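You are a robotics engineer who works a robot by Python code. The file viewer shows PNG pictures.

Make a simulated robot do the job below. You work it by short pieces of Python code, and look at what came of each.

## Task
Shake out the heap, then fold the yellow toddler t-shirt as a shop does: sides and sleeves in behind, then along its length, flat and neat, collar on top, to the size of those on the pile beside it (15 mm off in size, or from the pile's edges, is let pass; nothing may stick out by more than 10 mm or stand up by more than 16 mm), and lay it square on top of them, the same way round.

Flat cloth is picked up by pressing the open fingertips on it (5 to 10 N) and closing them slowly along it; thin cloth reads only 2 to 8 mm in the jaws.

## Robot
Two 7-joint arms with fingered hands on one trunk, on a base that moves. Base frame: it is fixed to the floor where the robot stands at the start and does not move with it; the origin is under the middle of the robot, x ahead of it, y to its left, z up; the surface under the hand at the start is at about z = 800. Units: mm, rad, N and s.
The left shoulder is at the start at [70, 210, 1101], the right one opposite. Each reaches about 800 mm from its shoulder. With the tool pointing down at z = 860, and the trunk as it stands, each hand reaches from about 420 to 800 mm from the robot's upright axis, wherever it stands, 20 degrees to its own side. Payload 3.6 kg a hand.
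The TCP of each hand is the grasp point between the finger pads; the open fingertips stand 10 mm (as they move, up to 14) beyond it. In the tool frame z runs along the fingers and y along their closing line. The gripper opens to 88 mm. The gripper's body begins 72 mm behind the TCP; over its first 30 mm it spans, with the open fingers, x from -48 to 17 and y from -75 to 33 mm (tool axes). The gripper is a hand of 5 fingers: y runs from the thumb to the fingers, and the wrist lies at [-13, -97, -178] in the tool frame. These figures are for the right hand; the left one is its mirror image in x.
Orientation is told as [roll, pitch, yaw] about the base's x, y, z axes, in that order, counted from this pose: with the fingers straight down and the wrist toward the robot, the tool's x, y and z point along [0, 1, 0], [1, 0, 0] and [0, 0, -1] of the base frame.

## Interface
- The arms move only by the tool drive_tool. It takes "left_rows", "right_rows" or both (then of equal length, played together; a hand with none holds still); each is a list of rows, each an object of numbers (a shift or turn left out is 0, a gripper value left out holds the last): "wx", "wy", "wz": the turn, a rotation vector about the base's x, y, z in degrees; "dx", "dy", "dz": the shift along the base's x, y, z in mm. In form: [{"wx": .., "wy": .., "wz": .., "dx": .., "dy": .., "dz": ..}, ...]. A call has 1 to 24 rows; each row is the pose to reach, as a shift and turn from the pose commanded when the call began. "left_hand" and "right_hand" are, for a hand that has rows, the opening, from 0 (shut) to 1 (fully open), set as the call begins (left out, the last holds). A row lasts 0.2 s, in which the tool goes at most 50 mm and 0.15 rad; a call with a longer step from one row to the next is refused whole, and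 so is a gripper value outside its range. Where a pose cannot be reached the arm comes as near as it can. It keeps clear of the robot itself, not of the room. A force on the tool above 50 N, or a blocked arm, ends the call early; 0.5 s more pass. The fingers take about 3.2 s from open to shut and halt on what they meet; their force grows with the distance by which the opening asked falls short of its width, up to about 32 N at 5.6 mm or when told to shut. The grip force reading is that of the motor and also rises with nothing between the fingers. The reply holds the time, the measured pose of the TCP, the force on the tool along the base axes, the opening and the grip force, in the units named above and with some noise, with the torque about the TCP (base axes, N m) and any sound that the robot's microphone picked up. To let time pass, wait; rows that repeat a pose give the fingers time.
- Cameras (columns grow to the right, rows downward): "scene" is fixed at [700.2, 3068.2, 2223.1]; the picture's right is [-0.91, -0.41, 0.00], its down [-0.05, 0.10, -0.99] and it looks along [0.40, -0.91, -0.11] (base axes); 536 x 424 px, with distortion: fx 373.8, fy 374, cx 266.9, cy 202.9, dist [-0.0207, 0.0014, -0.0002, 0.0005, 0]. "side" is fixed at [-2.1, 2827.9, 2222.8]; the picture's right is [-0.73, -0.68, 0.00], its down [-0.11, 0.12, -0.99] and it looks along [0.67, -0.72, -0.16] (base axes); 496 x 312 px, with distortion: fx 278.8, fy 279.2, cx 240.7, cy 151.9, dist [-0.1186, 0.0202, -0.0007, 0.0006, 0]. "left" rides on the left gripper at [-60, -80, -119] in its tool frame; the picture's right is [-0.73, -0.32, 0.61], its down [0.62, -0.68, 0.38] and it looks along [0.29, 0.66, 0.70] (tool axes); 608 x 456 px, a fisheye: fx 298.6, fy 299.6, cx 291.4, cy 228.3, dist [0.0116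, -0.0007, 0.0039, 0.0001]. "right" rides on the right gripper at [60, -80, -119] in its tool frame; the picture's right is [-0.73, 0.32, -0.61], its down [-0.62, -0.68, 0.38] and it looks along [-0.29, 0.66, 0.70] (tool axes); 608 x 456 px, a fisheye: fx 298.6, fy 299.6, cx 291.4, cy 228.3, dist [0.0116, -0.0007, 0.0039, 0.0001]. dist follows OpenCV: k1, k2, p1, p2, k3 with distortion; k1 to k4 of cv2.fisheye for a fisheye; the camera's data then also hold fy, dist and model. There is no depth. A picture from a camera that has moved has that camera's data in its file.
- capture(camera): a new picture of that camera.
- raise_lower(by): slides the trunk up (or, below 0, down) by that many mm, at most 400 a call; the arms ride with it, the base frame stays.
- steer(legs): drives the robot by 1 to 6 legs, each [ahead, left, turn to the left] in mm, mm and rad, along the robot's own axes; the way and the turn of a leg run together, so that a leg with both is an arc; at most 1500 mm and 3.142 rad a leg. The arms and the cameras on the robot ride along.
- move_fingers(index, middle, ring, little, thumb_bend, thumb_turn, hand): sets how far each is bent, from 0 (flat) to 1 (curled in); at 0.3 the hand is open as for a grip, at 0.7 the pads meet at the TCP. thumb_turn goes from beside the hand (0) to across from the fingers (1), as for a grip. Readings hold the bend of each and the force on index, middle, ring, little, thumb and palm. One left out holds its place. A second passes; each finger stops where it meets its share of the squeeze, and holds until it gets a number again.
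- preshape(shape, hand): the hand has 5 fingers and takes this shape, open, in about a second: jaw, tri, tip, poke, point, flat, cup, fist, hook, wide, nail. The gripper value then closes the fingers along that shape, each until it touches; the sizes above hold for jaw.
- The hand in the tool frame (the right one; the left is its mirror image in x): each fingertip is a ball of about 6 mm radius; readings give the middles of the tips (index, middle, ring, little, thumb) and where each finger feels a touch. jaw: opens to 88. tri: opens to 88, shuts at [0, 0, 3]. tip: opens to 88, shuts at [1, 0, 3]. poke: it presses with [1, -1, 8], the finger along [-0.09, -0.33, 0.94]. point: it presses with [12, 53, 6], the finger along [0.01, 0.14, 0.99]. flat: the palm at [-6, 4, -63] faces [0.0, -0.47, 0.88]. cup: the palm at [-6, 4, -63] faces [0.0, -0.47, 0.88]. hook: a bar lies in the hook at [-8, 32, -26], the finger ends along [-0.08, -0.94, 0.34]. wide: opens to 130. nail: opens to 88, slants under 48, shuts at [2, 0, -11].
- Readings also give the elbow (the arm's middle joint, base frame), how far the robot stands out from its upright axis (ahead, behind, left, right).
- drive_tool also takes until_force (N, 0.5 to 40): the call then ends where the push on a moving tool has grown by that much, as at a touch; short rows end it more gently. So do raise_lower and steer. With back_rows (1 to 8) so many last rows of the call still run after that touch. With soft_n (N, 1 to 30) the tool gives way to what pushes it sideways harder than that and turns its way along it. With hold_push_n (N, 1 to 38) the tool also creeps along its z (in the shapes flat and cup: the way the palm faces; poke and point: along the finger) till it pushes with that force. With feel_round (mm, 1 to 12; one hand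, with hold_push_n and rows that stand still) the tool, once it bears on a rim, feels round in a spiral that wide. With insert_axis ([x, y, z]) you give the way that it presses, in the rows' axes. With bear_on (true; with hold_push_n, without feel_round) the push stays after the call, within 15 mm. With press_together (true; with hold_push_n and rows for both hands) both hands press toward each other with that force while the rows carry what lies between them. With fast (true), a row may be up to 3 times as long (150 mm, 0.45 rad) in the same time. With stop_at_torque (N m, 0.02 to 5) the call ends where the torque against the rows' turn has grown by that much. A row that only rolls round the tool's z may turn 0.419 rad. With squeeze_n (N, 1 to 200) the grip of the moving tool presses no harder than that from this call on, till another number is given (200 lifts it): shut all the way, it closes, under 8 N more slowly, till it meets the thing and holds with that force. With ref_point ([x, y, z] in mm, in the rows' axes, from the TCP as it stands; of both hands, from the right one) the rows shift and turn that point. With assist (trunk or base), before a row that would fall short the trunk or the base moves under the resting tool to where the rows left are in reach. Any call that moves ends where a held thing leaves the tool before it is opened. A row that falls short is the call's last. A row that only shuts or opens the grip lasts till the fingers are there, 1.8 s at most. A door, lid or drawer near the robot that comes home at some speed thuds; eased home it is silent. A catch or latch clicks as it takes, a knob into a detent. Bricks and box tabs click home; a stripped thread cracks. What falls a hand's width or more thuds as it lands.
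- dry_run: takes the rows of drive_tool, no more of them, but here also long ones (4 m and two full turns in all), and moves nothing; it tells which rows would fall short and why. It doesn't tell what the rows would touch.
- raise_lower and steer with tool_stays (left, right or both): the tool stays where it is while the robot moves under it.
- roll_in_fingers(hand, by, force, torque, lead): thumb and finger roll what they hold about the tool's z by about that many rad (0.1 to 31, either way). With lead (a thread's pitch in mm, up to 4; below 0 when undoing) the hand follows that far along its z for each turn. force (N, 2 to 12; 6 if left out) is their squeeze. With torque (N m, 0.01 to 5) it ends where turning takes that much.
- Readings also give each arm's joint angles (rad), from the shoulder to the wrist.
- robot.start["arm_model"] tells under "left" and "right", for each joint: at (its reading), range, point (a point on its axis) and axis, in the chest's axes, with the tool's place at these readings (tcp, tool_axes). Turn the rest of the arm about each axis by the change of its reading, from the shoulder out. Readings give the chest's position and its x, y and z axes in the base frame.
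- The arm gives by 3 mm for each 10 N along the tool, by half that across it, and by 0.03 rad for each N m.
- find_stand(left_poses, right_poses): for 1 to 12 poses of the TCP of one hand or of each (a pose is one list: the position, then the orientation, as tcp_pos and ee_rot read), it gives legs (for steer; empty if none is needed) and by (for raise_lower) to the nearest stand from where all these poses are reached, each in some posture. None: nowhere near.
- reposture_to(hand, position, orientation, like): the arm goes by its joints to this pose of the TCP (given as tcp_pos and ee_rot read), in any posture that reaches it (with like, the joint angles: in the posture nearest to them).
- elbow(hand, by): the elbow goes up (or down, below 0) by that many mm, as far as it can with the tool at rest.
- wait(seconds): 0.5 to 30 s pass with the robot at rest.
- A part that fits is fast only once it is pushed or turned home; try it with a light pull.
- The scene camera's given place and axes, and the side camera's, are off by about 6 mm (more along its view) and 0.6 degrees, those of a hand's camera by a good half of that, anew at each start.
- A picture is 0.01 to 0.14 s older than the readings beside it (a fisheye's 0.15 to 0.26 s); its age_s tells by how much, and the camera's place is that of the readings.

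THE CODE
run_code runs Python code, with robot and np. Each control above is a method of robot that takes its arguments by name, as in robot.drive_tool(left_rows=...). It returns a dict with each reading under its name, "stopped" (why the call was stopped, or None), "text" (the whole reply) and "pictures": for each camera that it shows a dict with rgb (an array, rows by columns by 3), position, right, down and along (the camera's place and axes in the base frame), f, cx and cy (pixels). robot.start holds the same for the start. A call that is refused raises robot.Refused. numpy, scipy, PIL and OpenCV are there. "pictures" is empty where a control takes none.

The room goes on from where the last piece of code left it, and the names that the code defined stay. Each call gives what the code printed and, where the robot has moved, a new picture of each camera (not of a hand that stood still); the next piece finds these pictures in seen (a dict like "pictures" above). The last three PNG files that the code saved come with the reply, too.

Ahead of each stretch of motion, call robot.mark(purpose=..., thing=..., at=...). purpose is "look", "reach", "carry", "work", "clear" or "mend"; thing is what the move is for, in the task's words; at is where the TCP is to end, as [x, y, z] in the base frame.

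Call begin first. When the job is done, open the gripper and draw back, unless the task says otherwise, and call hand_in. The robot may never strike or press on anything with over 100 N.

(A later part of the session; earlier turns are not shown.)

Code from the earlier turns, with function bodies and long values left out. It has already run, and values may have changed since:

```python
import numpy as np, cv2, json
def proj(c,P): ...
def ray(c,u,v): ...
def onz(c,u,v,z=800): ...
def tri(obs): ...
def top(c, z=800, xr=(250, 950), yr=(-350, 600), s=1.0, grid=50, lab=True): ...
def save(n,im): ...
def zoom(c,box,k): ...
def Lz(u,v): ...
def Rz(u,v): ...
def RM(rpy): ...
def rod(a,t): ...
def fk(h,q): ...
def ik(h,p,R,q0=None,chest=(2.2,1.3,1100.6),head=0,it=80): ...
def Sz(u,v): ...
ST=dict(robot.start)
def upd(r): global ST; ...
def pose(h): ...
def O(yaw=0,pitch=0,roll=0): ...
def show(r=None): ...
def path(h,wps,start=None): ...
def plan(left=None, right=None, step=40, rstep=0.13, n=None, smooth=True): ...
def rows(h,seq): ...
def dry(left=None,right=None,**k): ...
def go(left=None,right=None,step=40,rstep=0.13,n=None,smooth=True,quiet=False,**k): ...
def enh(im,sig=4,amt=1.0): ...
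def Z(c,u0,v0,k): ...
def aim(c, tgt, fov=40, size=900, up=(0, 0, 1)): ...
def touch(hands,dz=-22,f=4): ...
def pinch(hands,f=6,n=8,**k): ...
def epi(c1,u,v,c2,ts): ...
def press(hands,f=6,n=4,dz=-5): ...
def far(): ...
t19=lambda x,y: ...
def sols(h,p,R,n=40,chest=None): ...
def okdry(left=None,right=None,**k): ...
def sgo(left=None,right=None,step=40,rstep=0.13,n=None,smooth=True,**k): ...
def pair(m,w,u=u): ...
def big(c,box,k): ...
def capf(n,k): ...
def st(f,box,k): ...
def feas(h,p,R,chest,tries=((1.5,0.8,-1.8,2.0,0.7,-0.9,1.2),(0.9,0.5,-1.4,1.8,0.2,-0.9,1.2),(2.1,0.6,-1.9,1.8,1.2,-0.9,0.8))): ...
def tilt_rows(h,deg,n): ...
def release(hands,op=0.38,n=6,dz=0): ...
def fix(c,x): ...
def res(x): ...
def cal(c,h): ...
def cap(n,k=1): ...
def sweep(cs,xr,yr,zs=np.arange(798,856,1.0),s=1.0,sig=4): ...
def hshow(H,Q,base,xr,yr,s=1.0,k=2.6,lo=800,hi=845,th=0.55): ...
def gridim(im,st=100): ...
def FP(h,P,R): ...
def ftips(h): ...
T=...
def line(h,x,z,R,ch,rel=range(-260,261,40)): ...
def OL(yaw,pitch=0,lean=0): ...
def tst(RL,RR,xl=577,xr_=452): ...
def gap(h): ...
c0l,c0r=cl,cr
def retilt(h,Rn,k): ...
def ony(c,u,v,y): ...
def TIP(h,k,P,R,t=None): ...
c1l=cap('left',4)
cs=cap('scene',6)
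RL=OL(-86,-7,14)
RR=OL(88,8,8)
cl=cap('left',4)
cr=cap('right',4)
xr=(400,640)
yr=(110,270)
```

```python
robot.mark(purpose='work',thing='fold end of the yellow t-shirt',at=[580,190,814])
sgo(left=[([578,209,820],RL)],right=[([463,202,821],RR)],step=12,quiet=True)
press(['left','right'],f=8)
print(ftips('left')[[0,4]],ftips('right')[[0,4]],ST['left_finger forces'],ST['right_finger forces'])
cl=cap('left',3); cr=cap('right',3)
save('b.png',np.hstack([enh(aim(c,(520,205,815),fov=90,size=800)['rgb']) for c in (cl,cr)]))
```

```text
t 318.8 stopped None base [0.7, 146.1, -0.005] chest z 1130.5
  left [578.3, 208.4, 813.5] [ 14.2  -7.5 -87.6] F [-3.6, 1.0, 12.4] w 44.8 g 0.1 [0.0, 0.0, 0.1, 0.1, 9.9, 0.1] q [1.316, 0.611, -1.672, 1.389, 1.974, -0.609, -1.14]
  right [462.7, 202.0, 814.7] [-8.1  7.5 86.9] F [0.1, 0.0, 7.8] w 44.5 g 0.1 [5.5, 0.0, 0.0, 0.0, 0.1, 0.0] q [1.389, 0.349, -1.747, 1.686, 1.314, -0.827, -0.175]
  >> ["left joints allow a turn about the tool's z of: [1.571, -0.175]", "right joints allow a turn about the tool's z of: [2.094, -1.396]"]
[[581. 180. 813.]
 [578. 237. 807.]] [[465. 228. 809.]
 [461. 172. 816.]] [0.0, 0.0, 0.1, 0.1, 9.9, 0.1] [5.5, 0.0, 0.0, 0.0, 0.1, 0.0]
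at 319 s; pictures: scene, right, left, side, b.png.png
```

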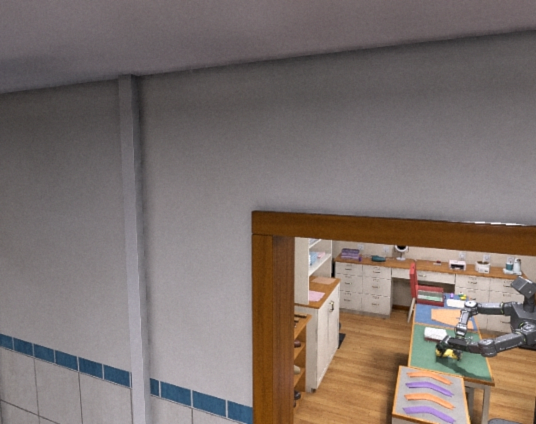

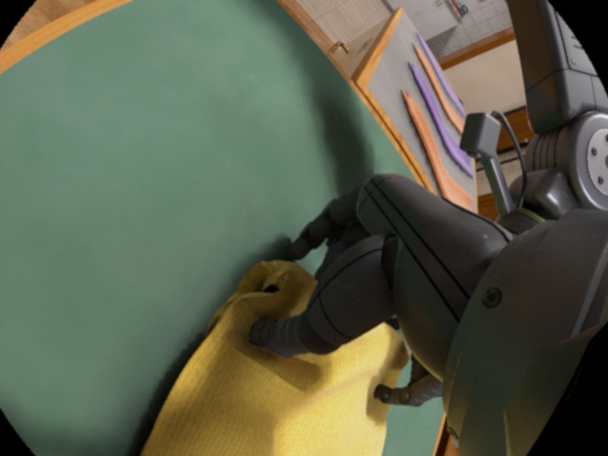

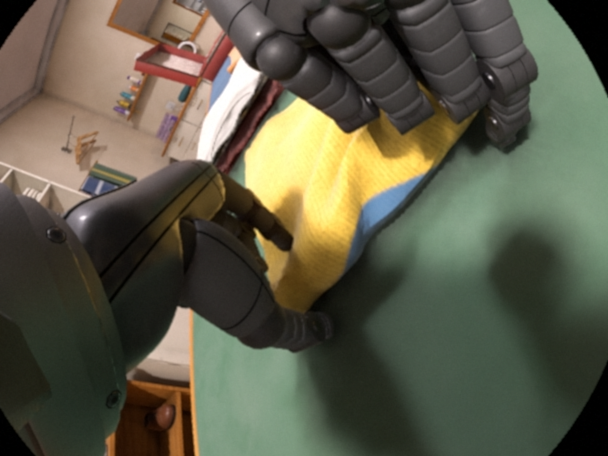

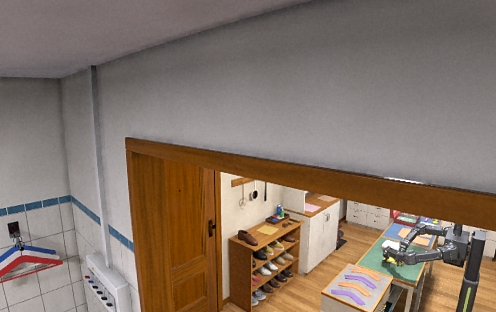

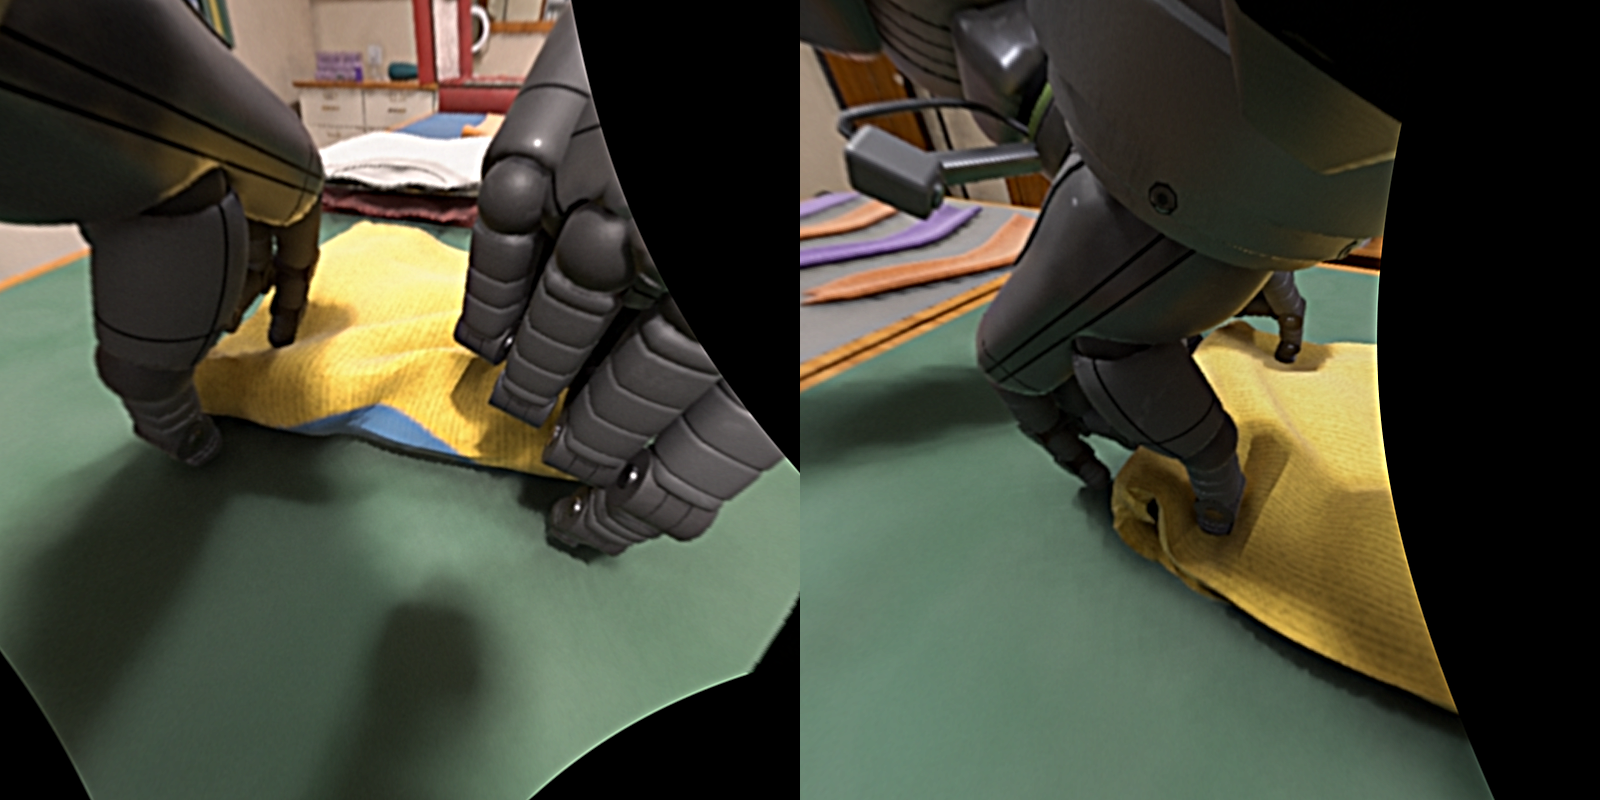

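```python
pl_,_=pose('left'); pr_,_=pose('right')
RL=OL(-86,-11.5,14); RR=OL(88,13,8)
r=go(left=[(pl_+[0,-12,0],RL)],right=[(pr_+[0,-12,0],RR)],n=5,smooth=False,left_hand=0.22,right_hand=0.22,hold_push_n=7,squeeze_n=14)
print(ftips('left')[[0,4]],ftips('right')[[0,4]],gap('left'),gap('right'))
cl=cap('left',3); cr=cap('right',3)
save('b.png',np.hstack([enh(aim(c,(520,200,815),fov=90,size=800)['rgb']) for c in (cl,cr)]))
```

```text
t 320.4 stopped None base [0.7, 146.1, -0.005] chest z 1130.4
  left [578.9, 197.5, 812.9] [ 14.1 -12.4 -88.7] F [0.1, 1.8, 7.0] w 13.5 g 2.9 [0.1, 0.1, 0.0, 0.1, 0.0, 0.0] q [1.241, 0.606, -1.585, 1.361, 2.053, -0.616, -1.258]
  right [462.6, 191.1, 813.8] [-8.3 12.8 86.1] F [-0.9, 1.0, 4.4] w 14.5 g 2.3 [0.1, 0.1, 0.1, 0.0, 0.0, 0.1] q [1.419, 0.332, -1.768, 1.688, 1.307, -0.908, -0.138]
  >> ["left joints allow a turn about the tool's z of: [1.92, -0.349]", "right joints allow a turn about the tool's z of: [1.92, -1.396]"]
[[578. 189. 813.]
 [578. 207. 810.]] [[462. 200. 810.]
 [462. 182. 815.]] 17.7 18.7
at 320 s; pictures: scene, right, left, side, b.png.png
```

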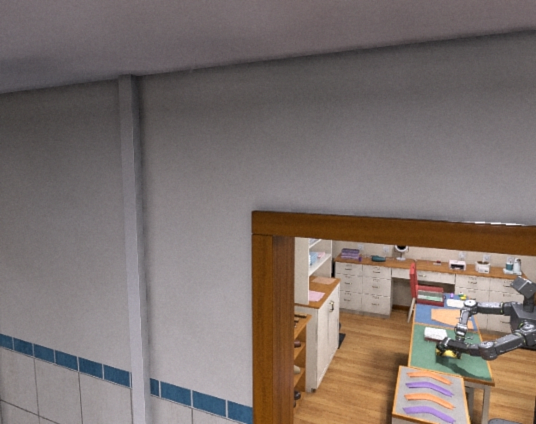

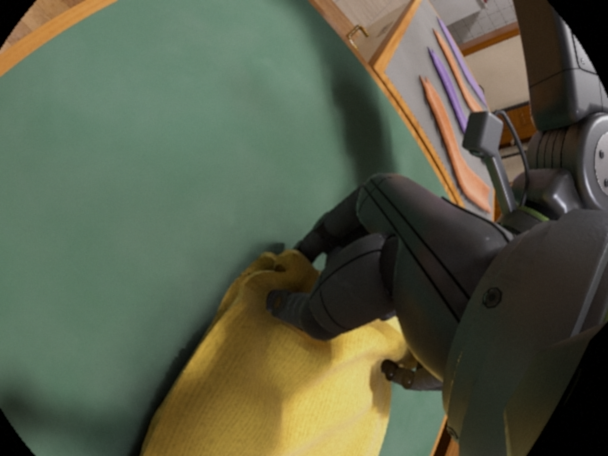

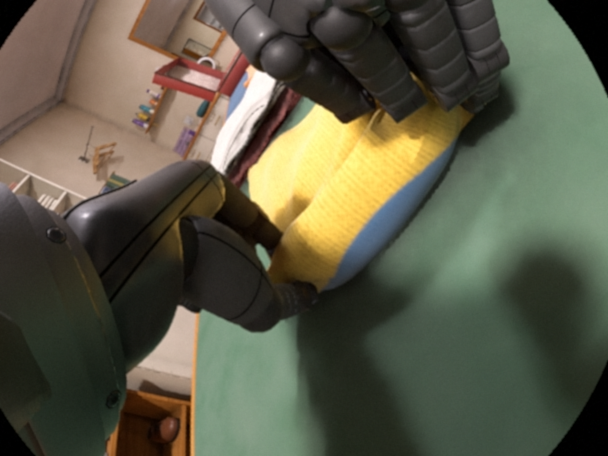

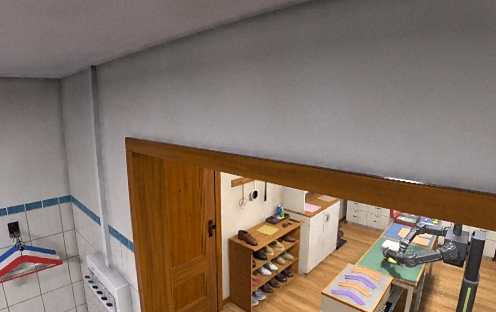

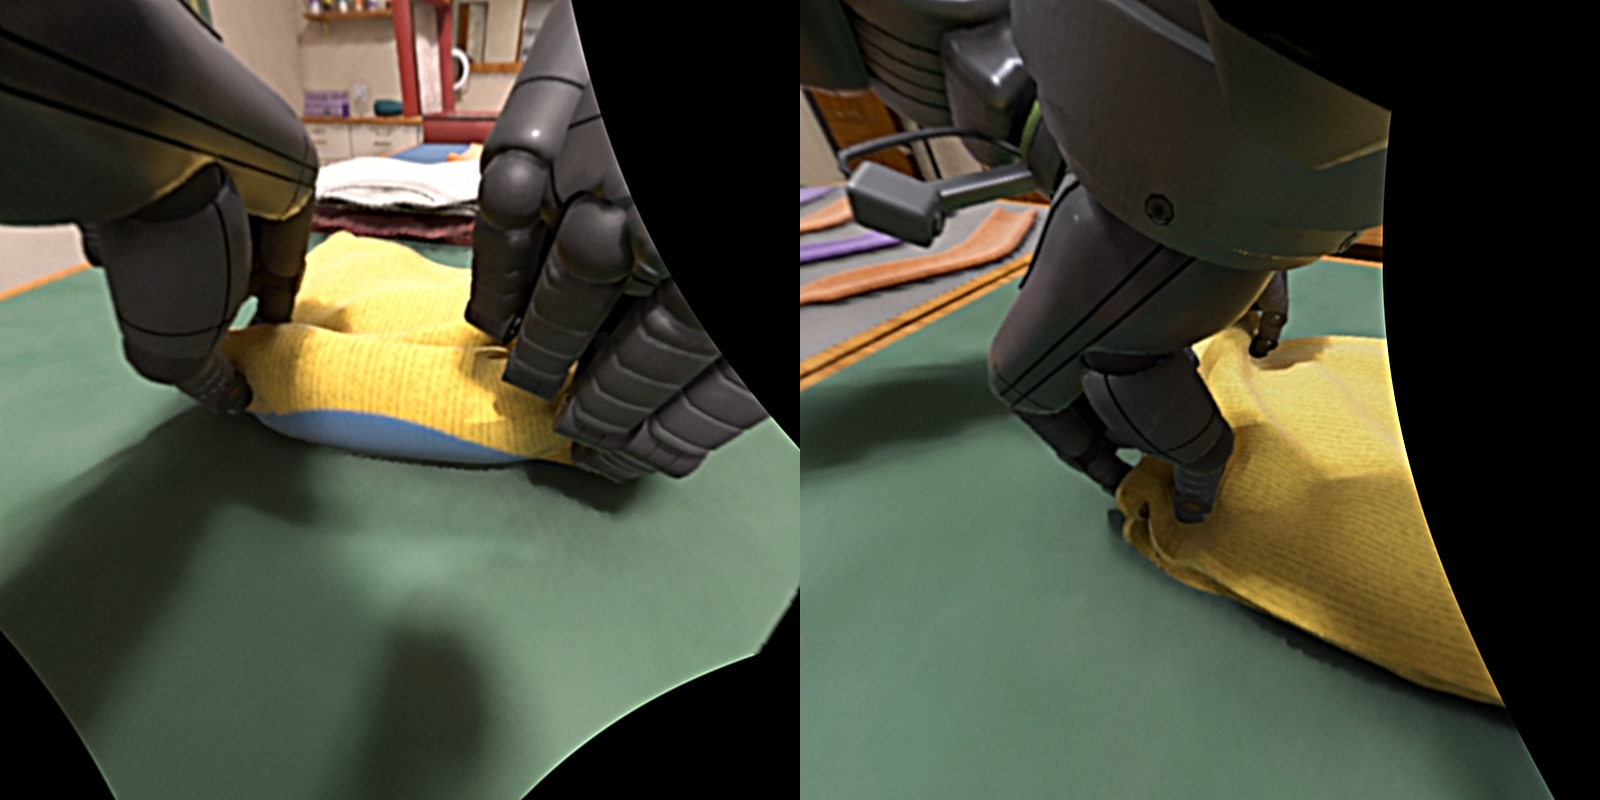

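```python
r=upd(robot.drive_tool(left_rows=[dict(dz=0)]*3,right_rows=[dict(dz=0)]*3,left_hand=0,right_hand=0,squeeze_n=14)); show()
print(gap('left'),gap('right'))
robot.mark(purpose='carry',thing='yellow t-shirt',at=[581,185,870])
RL=OL(-86,-9,14); RR=OL(88,9,8)
sgo(left=[([580,195,832],RL),([581,188,872],RL)],right=[([460,190,832],RR),([458,184,872],RR)],step=12)
print(gap('left'),gap('right'))
cl=cap('left',3); cr=cap('right',3); cs=cap('scene',6)
save('b.png',np.hstack([enh(aim(c,(520,180,840),fov=90,size=800)['rgb']) for c in (cl,cr)])); save('c.png',big(cs,(415,325,490,382),10))
```

```text
t 321.9 stopped None base [0.7, 146.1, -0.005] chest z 1130.4
  left [579.0, 196.5, 813.6] [ 14.2 -12.5 -88.7] F [0.6, 0.5, 8.0] w 8.2 g 14.6 [0.0, 0.1, 0.0, 0.1, 0.1, 0.0] q [1.241, 0.606, -1.583, 1.361, 2.054, -0.616, -1.26]
  right [462.2, 190.2, 813.7] [-8.3 12.9 86. ] F [-2.1, 0.0, 4.6] w 10.8 g 14.3 [0.0, 0.0, 0.1, 0.0, 0.1, 0.0] q [1.419, 0.33, -1.77, 1.688, 1.306, -0.909, -0.134]
  >> ["left joints allow a turn about the tool's z of: [1.92, -0.349]", "right joints allow a turn about the tool's z of: [1.92, -1.396]"]
16.8 16.6
t 323.5 stopped None base [0.7, 146.1, -0.005] chest z 1130.7
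  left [580.4, 187.8, 868.0] [ 13.7  -9.4 -88.6] F [0.0, -0.3, -0.2] w 7.8 g 6.6 [0.0, 0.1, 0.1, 0.0, 0.0, 0.1] q [1.408, 0.609, -1.649, 1.447, 1.988, -0.661, -1.052]
  right [459.1, 182.6, 870.0] [-7.7  8.7 87. ] F [-0.6, 0.0, -0.5] w 7.2 g 6.1 [0.1, 0.0, 0.1, 0.0, 0.0, 0.0] q [1.482, 0.424, -1.682, 1.803, 1.4, -0.937, -0.166]
  >> ["left joints allow a turn about the tool's z of: [1.222, -0.175]", "right joints allow a turn about the tool's z of: [2.269, -1.571]"]
16.8 16.2
at 324 s; pictures: scene, right, left, side, b.png.png, c.png.png
```

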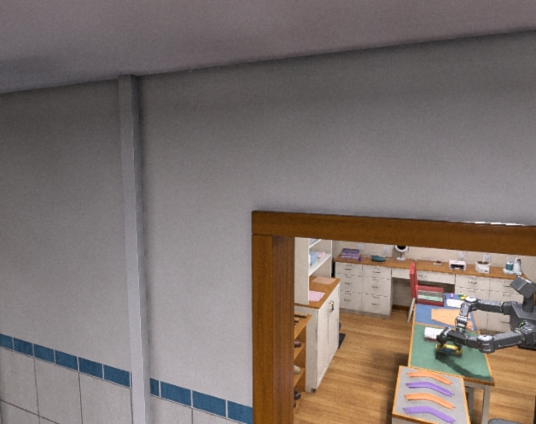

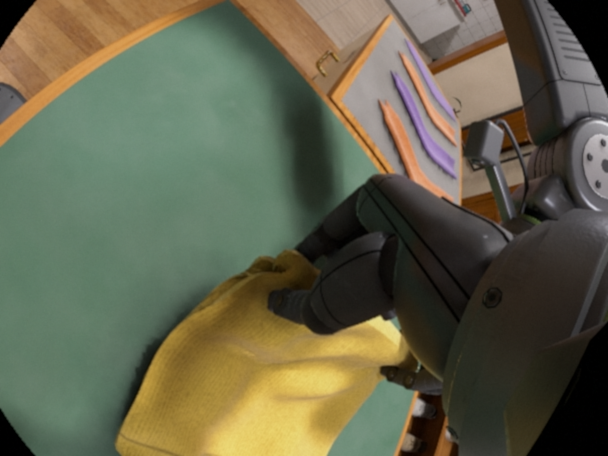

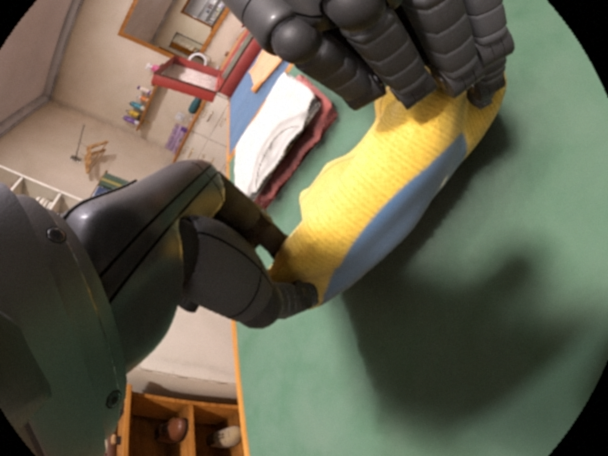

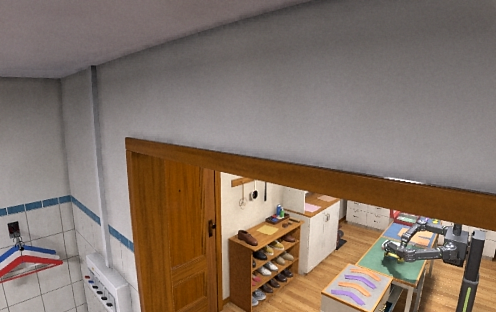

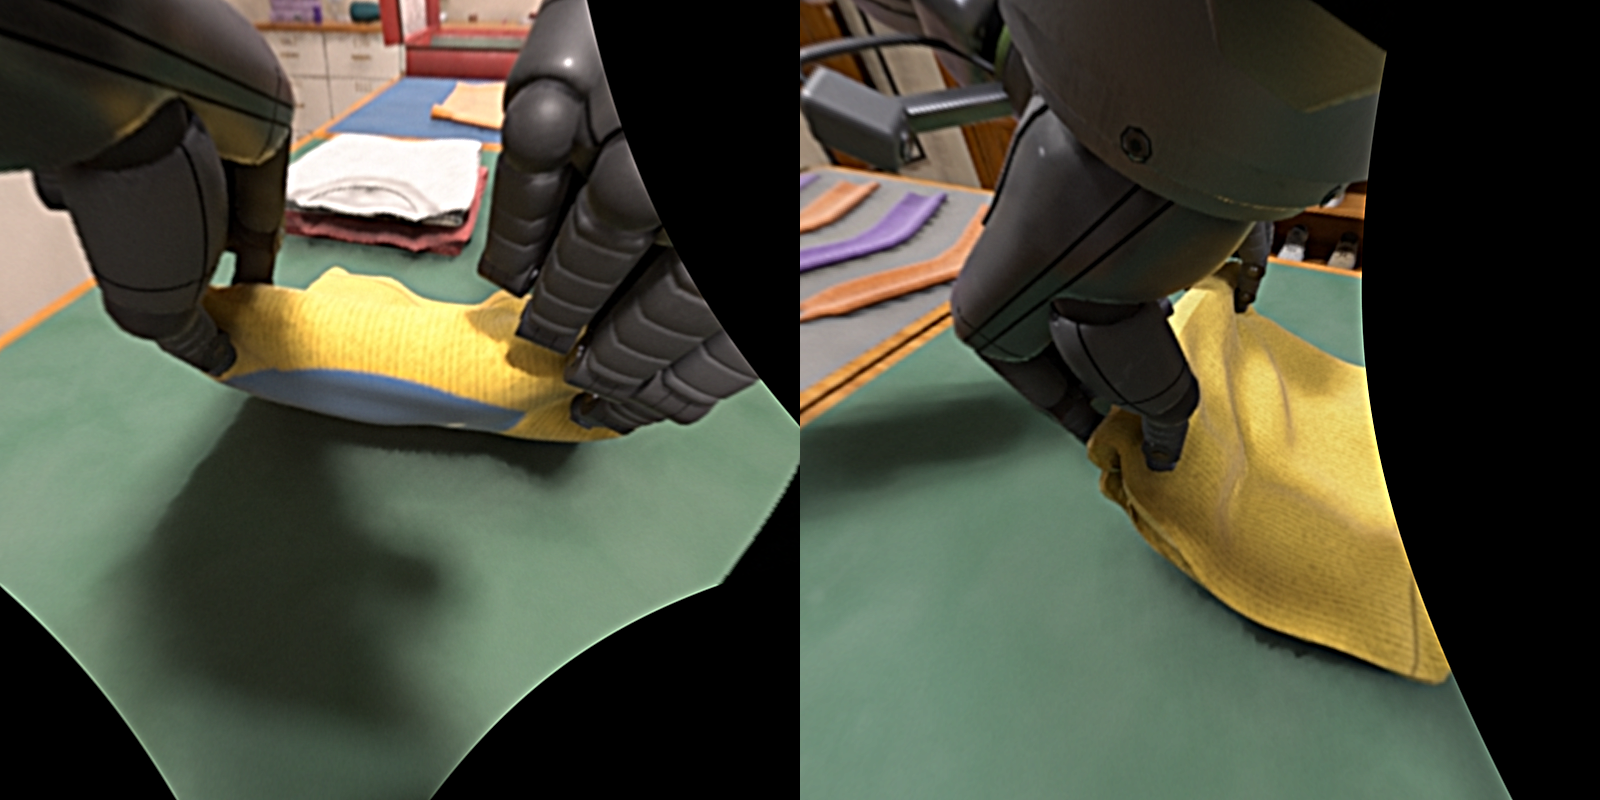

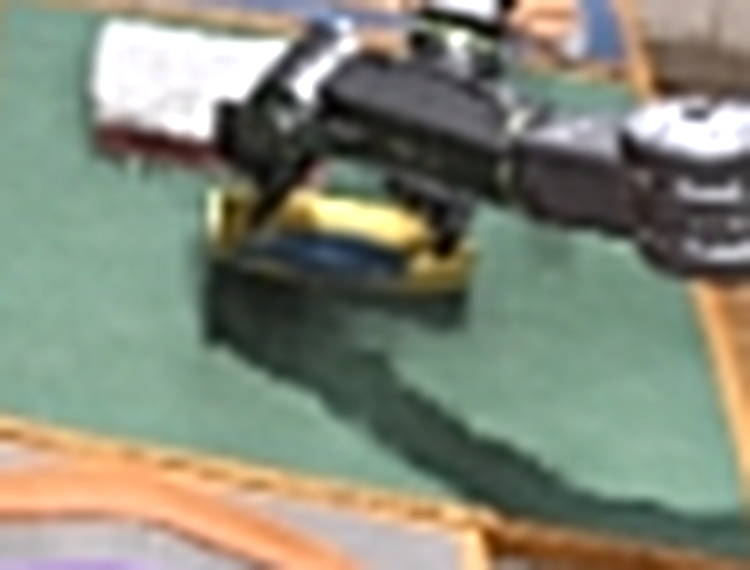

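```python
robot.mark(purpose='carry',thing='yellow t-shirt',at=[590,140,1025])
RL=OL(-86,-4,14); RR=OL(88,3,8)
sgo(left=[([581,175,930],OL(-86,-7,14)),([582,158,985],RL),([590,140,1025],RL)],right=[([458,172,930],OL(88,6,8)),([459,156,985],RR),([467,139,1025],RR)],step=22)
print(gap('left'),gap('right'))
cl=cap('left',4); cr=cap('right',4); cs=cap('scene',8); cd=cap('side',8)
save('b.png',np.hstack([enh(aim(c,(528,140,900),fov=75,size=800)['rgb']) for c in (cl,cr)])); save('c.png',np.hstack([big(cs,(415,315,490,382),10),cv2.resize(big(cd,(362,222,430,289),10),(680,670))]))
```

```text
t 326.5 stopped None base [0.7, 146.1, -0.005] chest z 1130.7
  left [590.1, 139.6, 1025.0] [ 14.1  -4.8 -86.9] F [-0.1, -0.7, -0.1] w 7.8 g 6.3 [0.0, 0.0, 0.0, 0.0, 0.0, 0.1] q [1.747, 0.463, -1.642, 1.403, 1.986, -0.876, -0.742]
  right [466.4, 138.7, 1025.1] [-8.1  2.8 87.5] F [-0.8, 0.1, -0.7] w 6.5 g 5.7 [0.1, 0.0, 0.0, 0.0, 0.0, 0.1] q [1.684, 0.609, -1.459, 1.874, 1.744, -1.1, -0.305]
  >> ["left joints allow a turn about the tool's z of: [0.698, -0.524]", "right joints allow a turn about the tool's z of: [2.793, -1.222]"]
16.8 16.2
at 327 s; pictures: scene, right, left, side, b.png.png, c.png.png
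```

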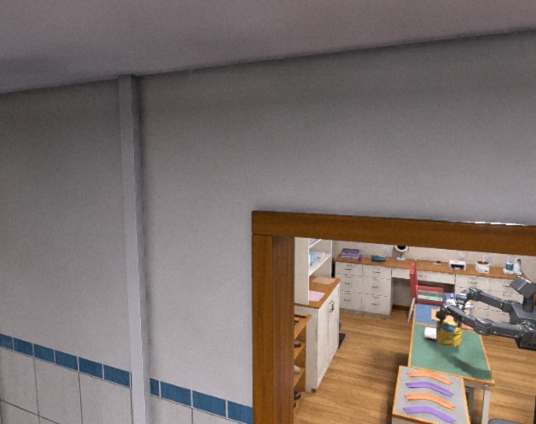

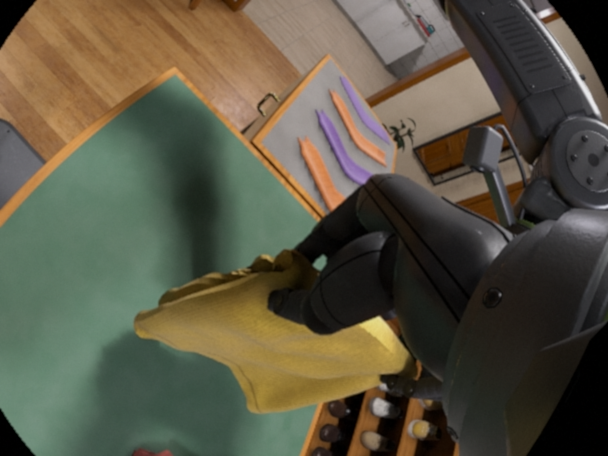

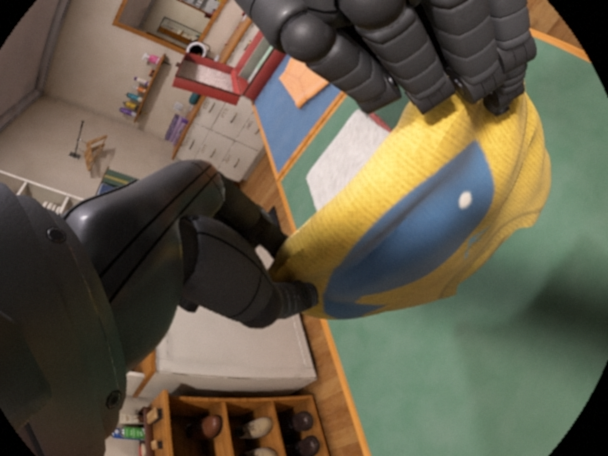

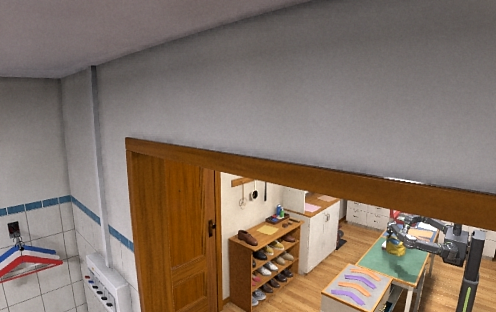

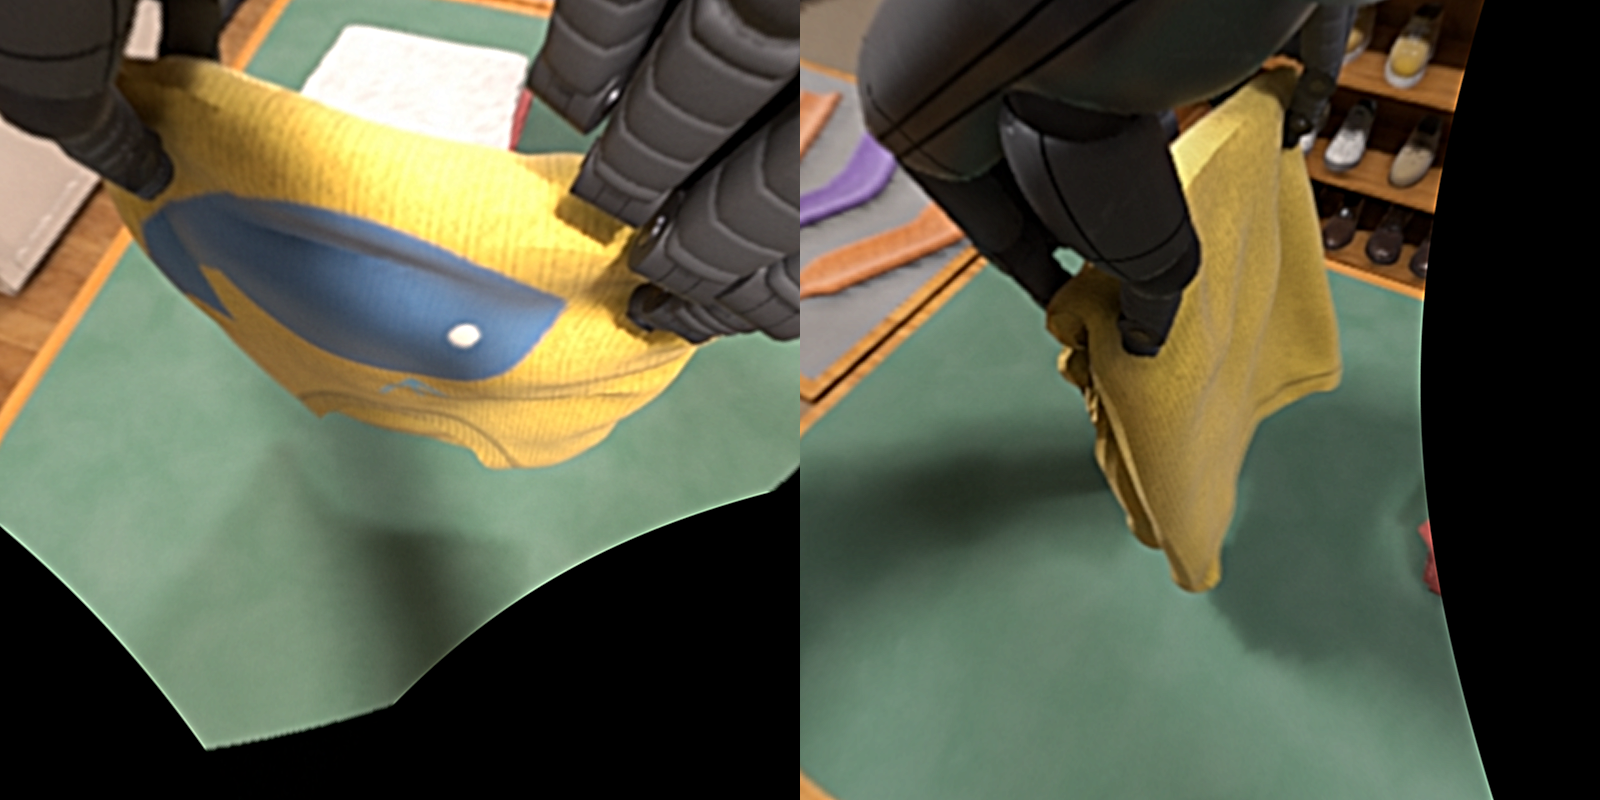

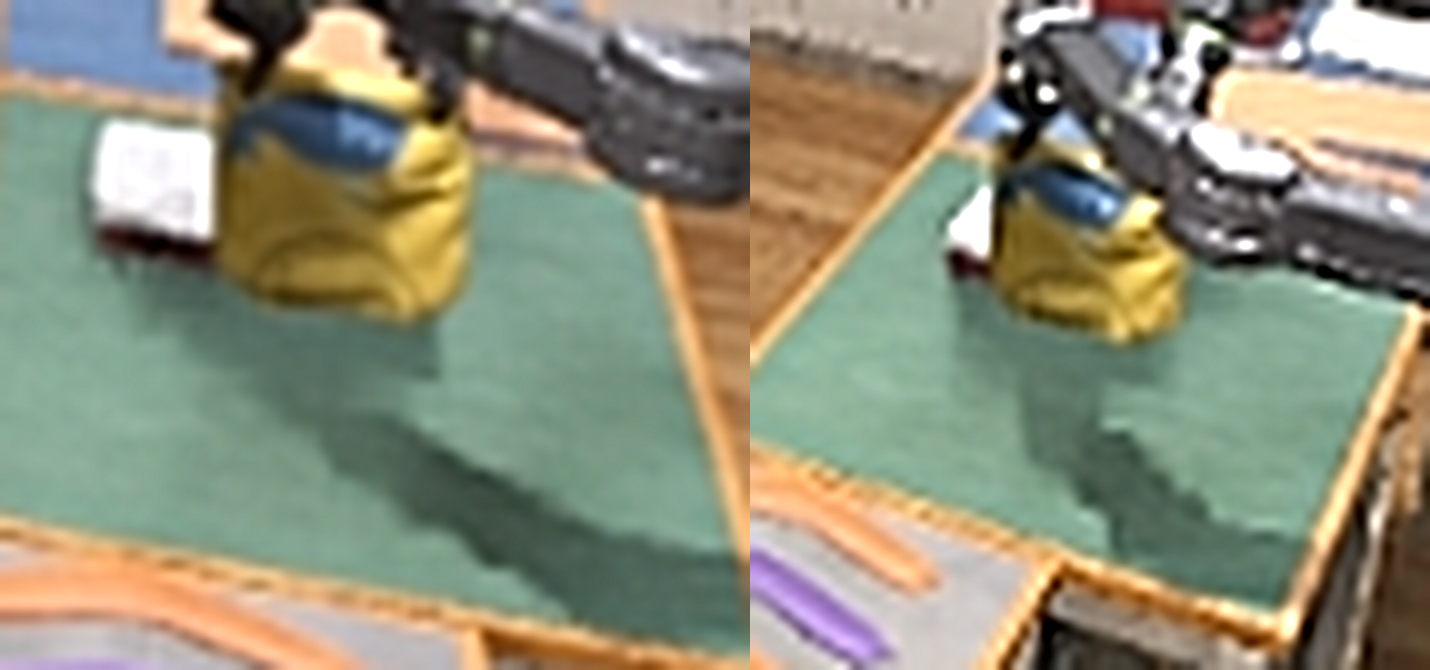

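```python
va=aim(cl,(528,140,900),fov=75,size=800); vb=aim(cr,(528,140,900),fov=75,size=800)
def onx(c,u,v,x):
    d=ray(c,u,v); return c['position']+d*(x-c['position'][0])/d[0]
print(cl['position'],cr['position'])
for x in (435,440,445,450): print('near hem',onx(vb,395,590,x).round(0),'near shoulder',onx(vb,350,547,x).round(0))
for x in (605,612,618): print('far hem',onx(vb,538,385,x).round(0))
# scene pixel of collar tips
def sp(u,v): return (415+u/10-0.45,315+v/10-0.45)
print('near tip',tri([(va,487,466),(cs,*sp(400,322))]))
print('far tip',tri([(va,322,417),(cs,*sp(268,303))]))
for z in (850,860,870): print(z,onz(va,487,466,z).round(0),onz(va,322,417,z).round(0))
save('a.png',np.hstack([enh(aim(cr,(450,140,900),fov=40,size=900)['rgb']),enh(aim(cl,(520,150,880),fov=45,size=900)['rgb'])]))
```

```text
[ 499.4  225.5 1117.8] [ 383.    64.6 1140.7]
near hem [435.  94. 904.] near shoulder [435. 114. 933.]
near hem [440.  97. 881.] near shoulder [440. 119. 913.]
near hem [445. 100. 858.] near shoulder [445. 124. 893.]
near hem [450. 103. 835.] near shoulder [450. 129. 873.]
far hem [605.  77. 860.]
far hem [612.  77. 851.]
far hem [618.  78. 844.]
near tip (array([487.4, 146.6, 866.6]), [array([-13.7,  -4.7]), array([1.1, 0.2])])
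far tip (array([576.4, 144.5, 859.4]), [array([-10.9,  -7. ]), array([0.9, 0.5])])
850 [479. 142. 850.] [572. 144. 850.]
860 [480. 145. 860.] [569. 147. 860.]
870 [481. 148. 870.] [567. 150. 870.]
at 327 s; pictures: a.png.png
```

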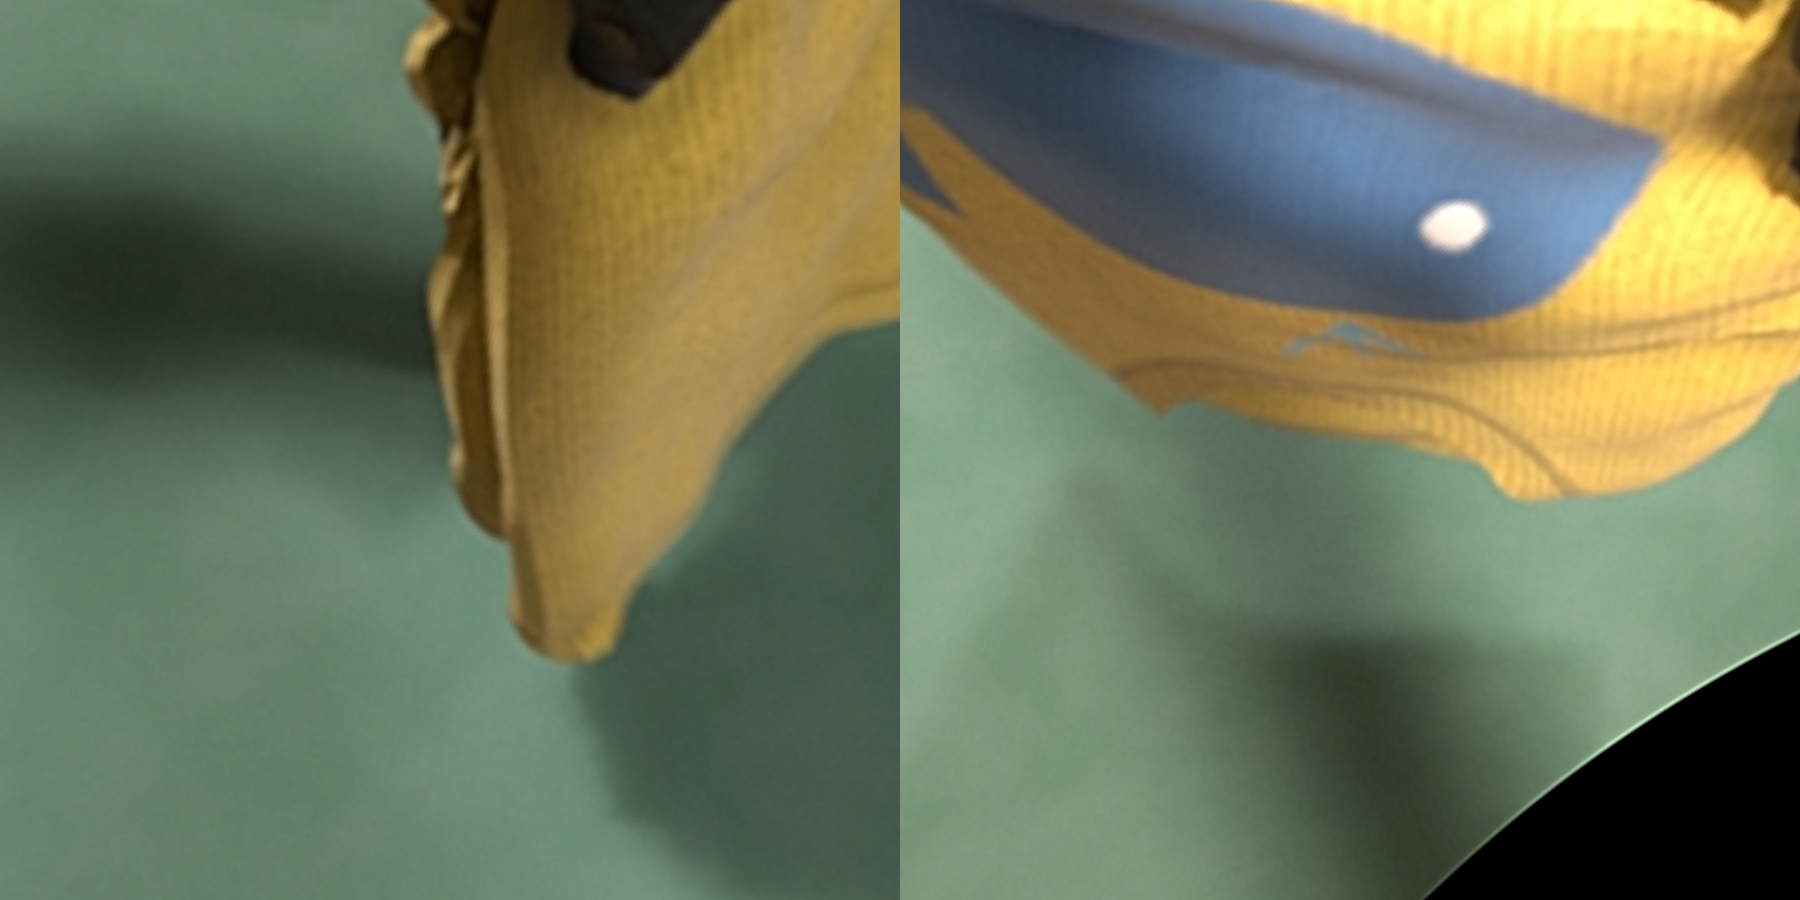

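```python
save('a.png',np.hstack([top(c,z=829,xr=(490,740),yr=(-250,30),s=2.4,grid=25) for c in (c0l,cl)]))
for by in (-90,-110,-130):
    ch=(2,by,1130)
    print(by,[feas('left',[676,y,z],OL(yw,pt,ln),ch,tries=T['left']) for y,z,yw,pt,ln in [(40,1000,-86,0,16),(-60,990,-84,8,17),(-130,930,-83,12,18),(-182,848,-82,12,18),(-215,848,-82,0,18)]],
      [feas('right',[552,y,z],OL(88,pt,8),ch,tries=T['right']) for y,z,pt in [(40,1000,0),(-60,990,-10),(-182,848,-20)]])
```

```text
-90 [True, True, True, False, False] [True, True, True]
-110 [True, True, True, True, True] [True, True, True]
-130 [True, True, True, True, True] [True, True, True]
at 327 s; pictures: a.png.png
```

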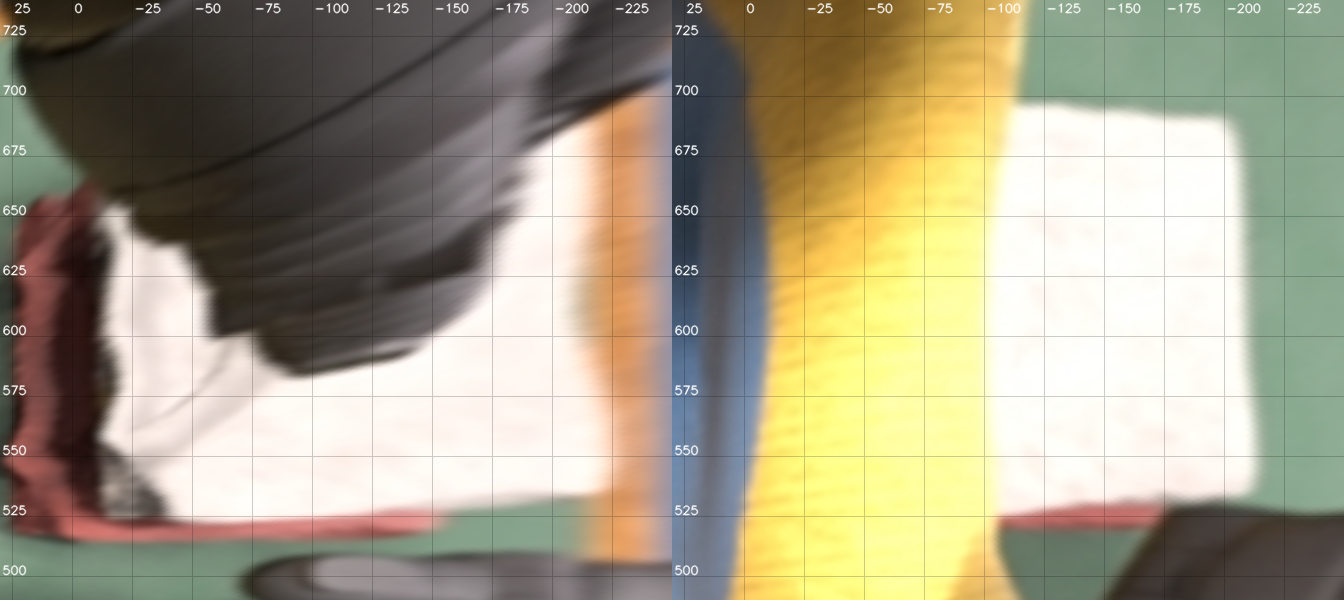

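```python
robot.mark(purpose='carry',thing='yellow t-shirt',at=[676,55,1015])
sgo(left=[([620,75,1028],OL(-85,0,16))],right=[([496,75,1028],OL(88,-2,8))],step=20,quiet=True)
r=upd(robot.steer(legs=[[0,-265,0]],tool_stays='both')); show()
if r['stopped']: raise RuntimeError(r['stopped'])
sgo(left=[([676,62,1012],OL(-84,8,17))],right=[([552,62,1012],OL(88,-12,8))],step=16)
print(gap('left'),gap('right'))
cl=cap('left',4); cr=cap('right',4); cs=cap('scene',8); cd=cap('side',8)
save('b.png',np.hstack([enh(aim(c,(613,20,870),fov=75,size=800)['rgb']) for c in (cl,cr)])); save('c.png',np.hstack([big(cs,(405,305,480,372),10),cv2.resize(big(cd,(362,212,430,279),10),(680,670))]))
print(cl['position'],cr['position'])
```

```text
t 335.7 stopped None base [1.7, -111.6, -0.004] chest z 1129.2
  left [620.7, 84.1, 1028.4] [ 16.1  -1.7 -85.4] F [-0.5, -0.3, -0.5] w 6.5 g 6.1 [0.0, 0.0, 0.0, 0.0, 0.0, 0.0] q [1.707, 0.789, -1.557, 1.286, 2.087, -1.129, -1.154]
  right [496.5, 84.4, 1028.0] [-8.  -2.3 88.7] F [-0.5, 0.5, -0.4] w 6.5 g 6.5 [0.0, 0.0, 0.0, 0.1, 0.1, 0.0] q [1.691, -0.005, -1.487, 1.288, 1.714, -0.986, -0.302]
t 338.0 stopped None base [1.7, -111.6, -0.004] chest z 1129.2
  left [676.0, 60.0, 1011.9] [ 17.    5.8 -82.2] F [-0.1, -0.2, -0.4] w 3.2 g 6.1 [0.0, 0.1, 0.1, 0.0, 0.1, 0.0] q [1.703, 0.532, -1.592, 0.969, 1.983, -1.162, -1.164]
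  right [551.8, 60.0, 1012.0] [ -8.4 -12.1  89.5] F [-0.5, 1.2, -0.6] w 6.2 g 6.5 [0.1, 0.0, 0.1, 0.0, 0.0, 0.1] q [1.538, 0.075, -1.386, 1.192, 1.763, -0.902, -0.572]
  >> ["left joints allow a turn about the tool's z of: [0.349, -1.396]", "right joints allow a turn about the tool's z of: [2.269, -0.524]"]
14.7 15.0
[ 576.   119.8 1114.8] [ 470.2  -43.7 1103.4]
at 339 s; pictures: scene, right, left, side, b.png.png, c.png.png
```

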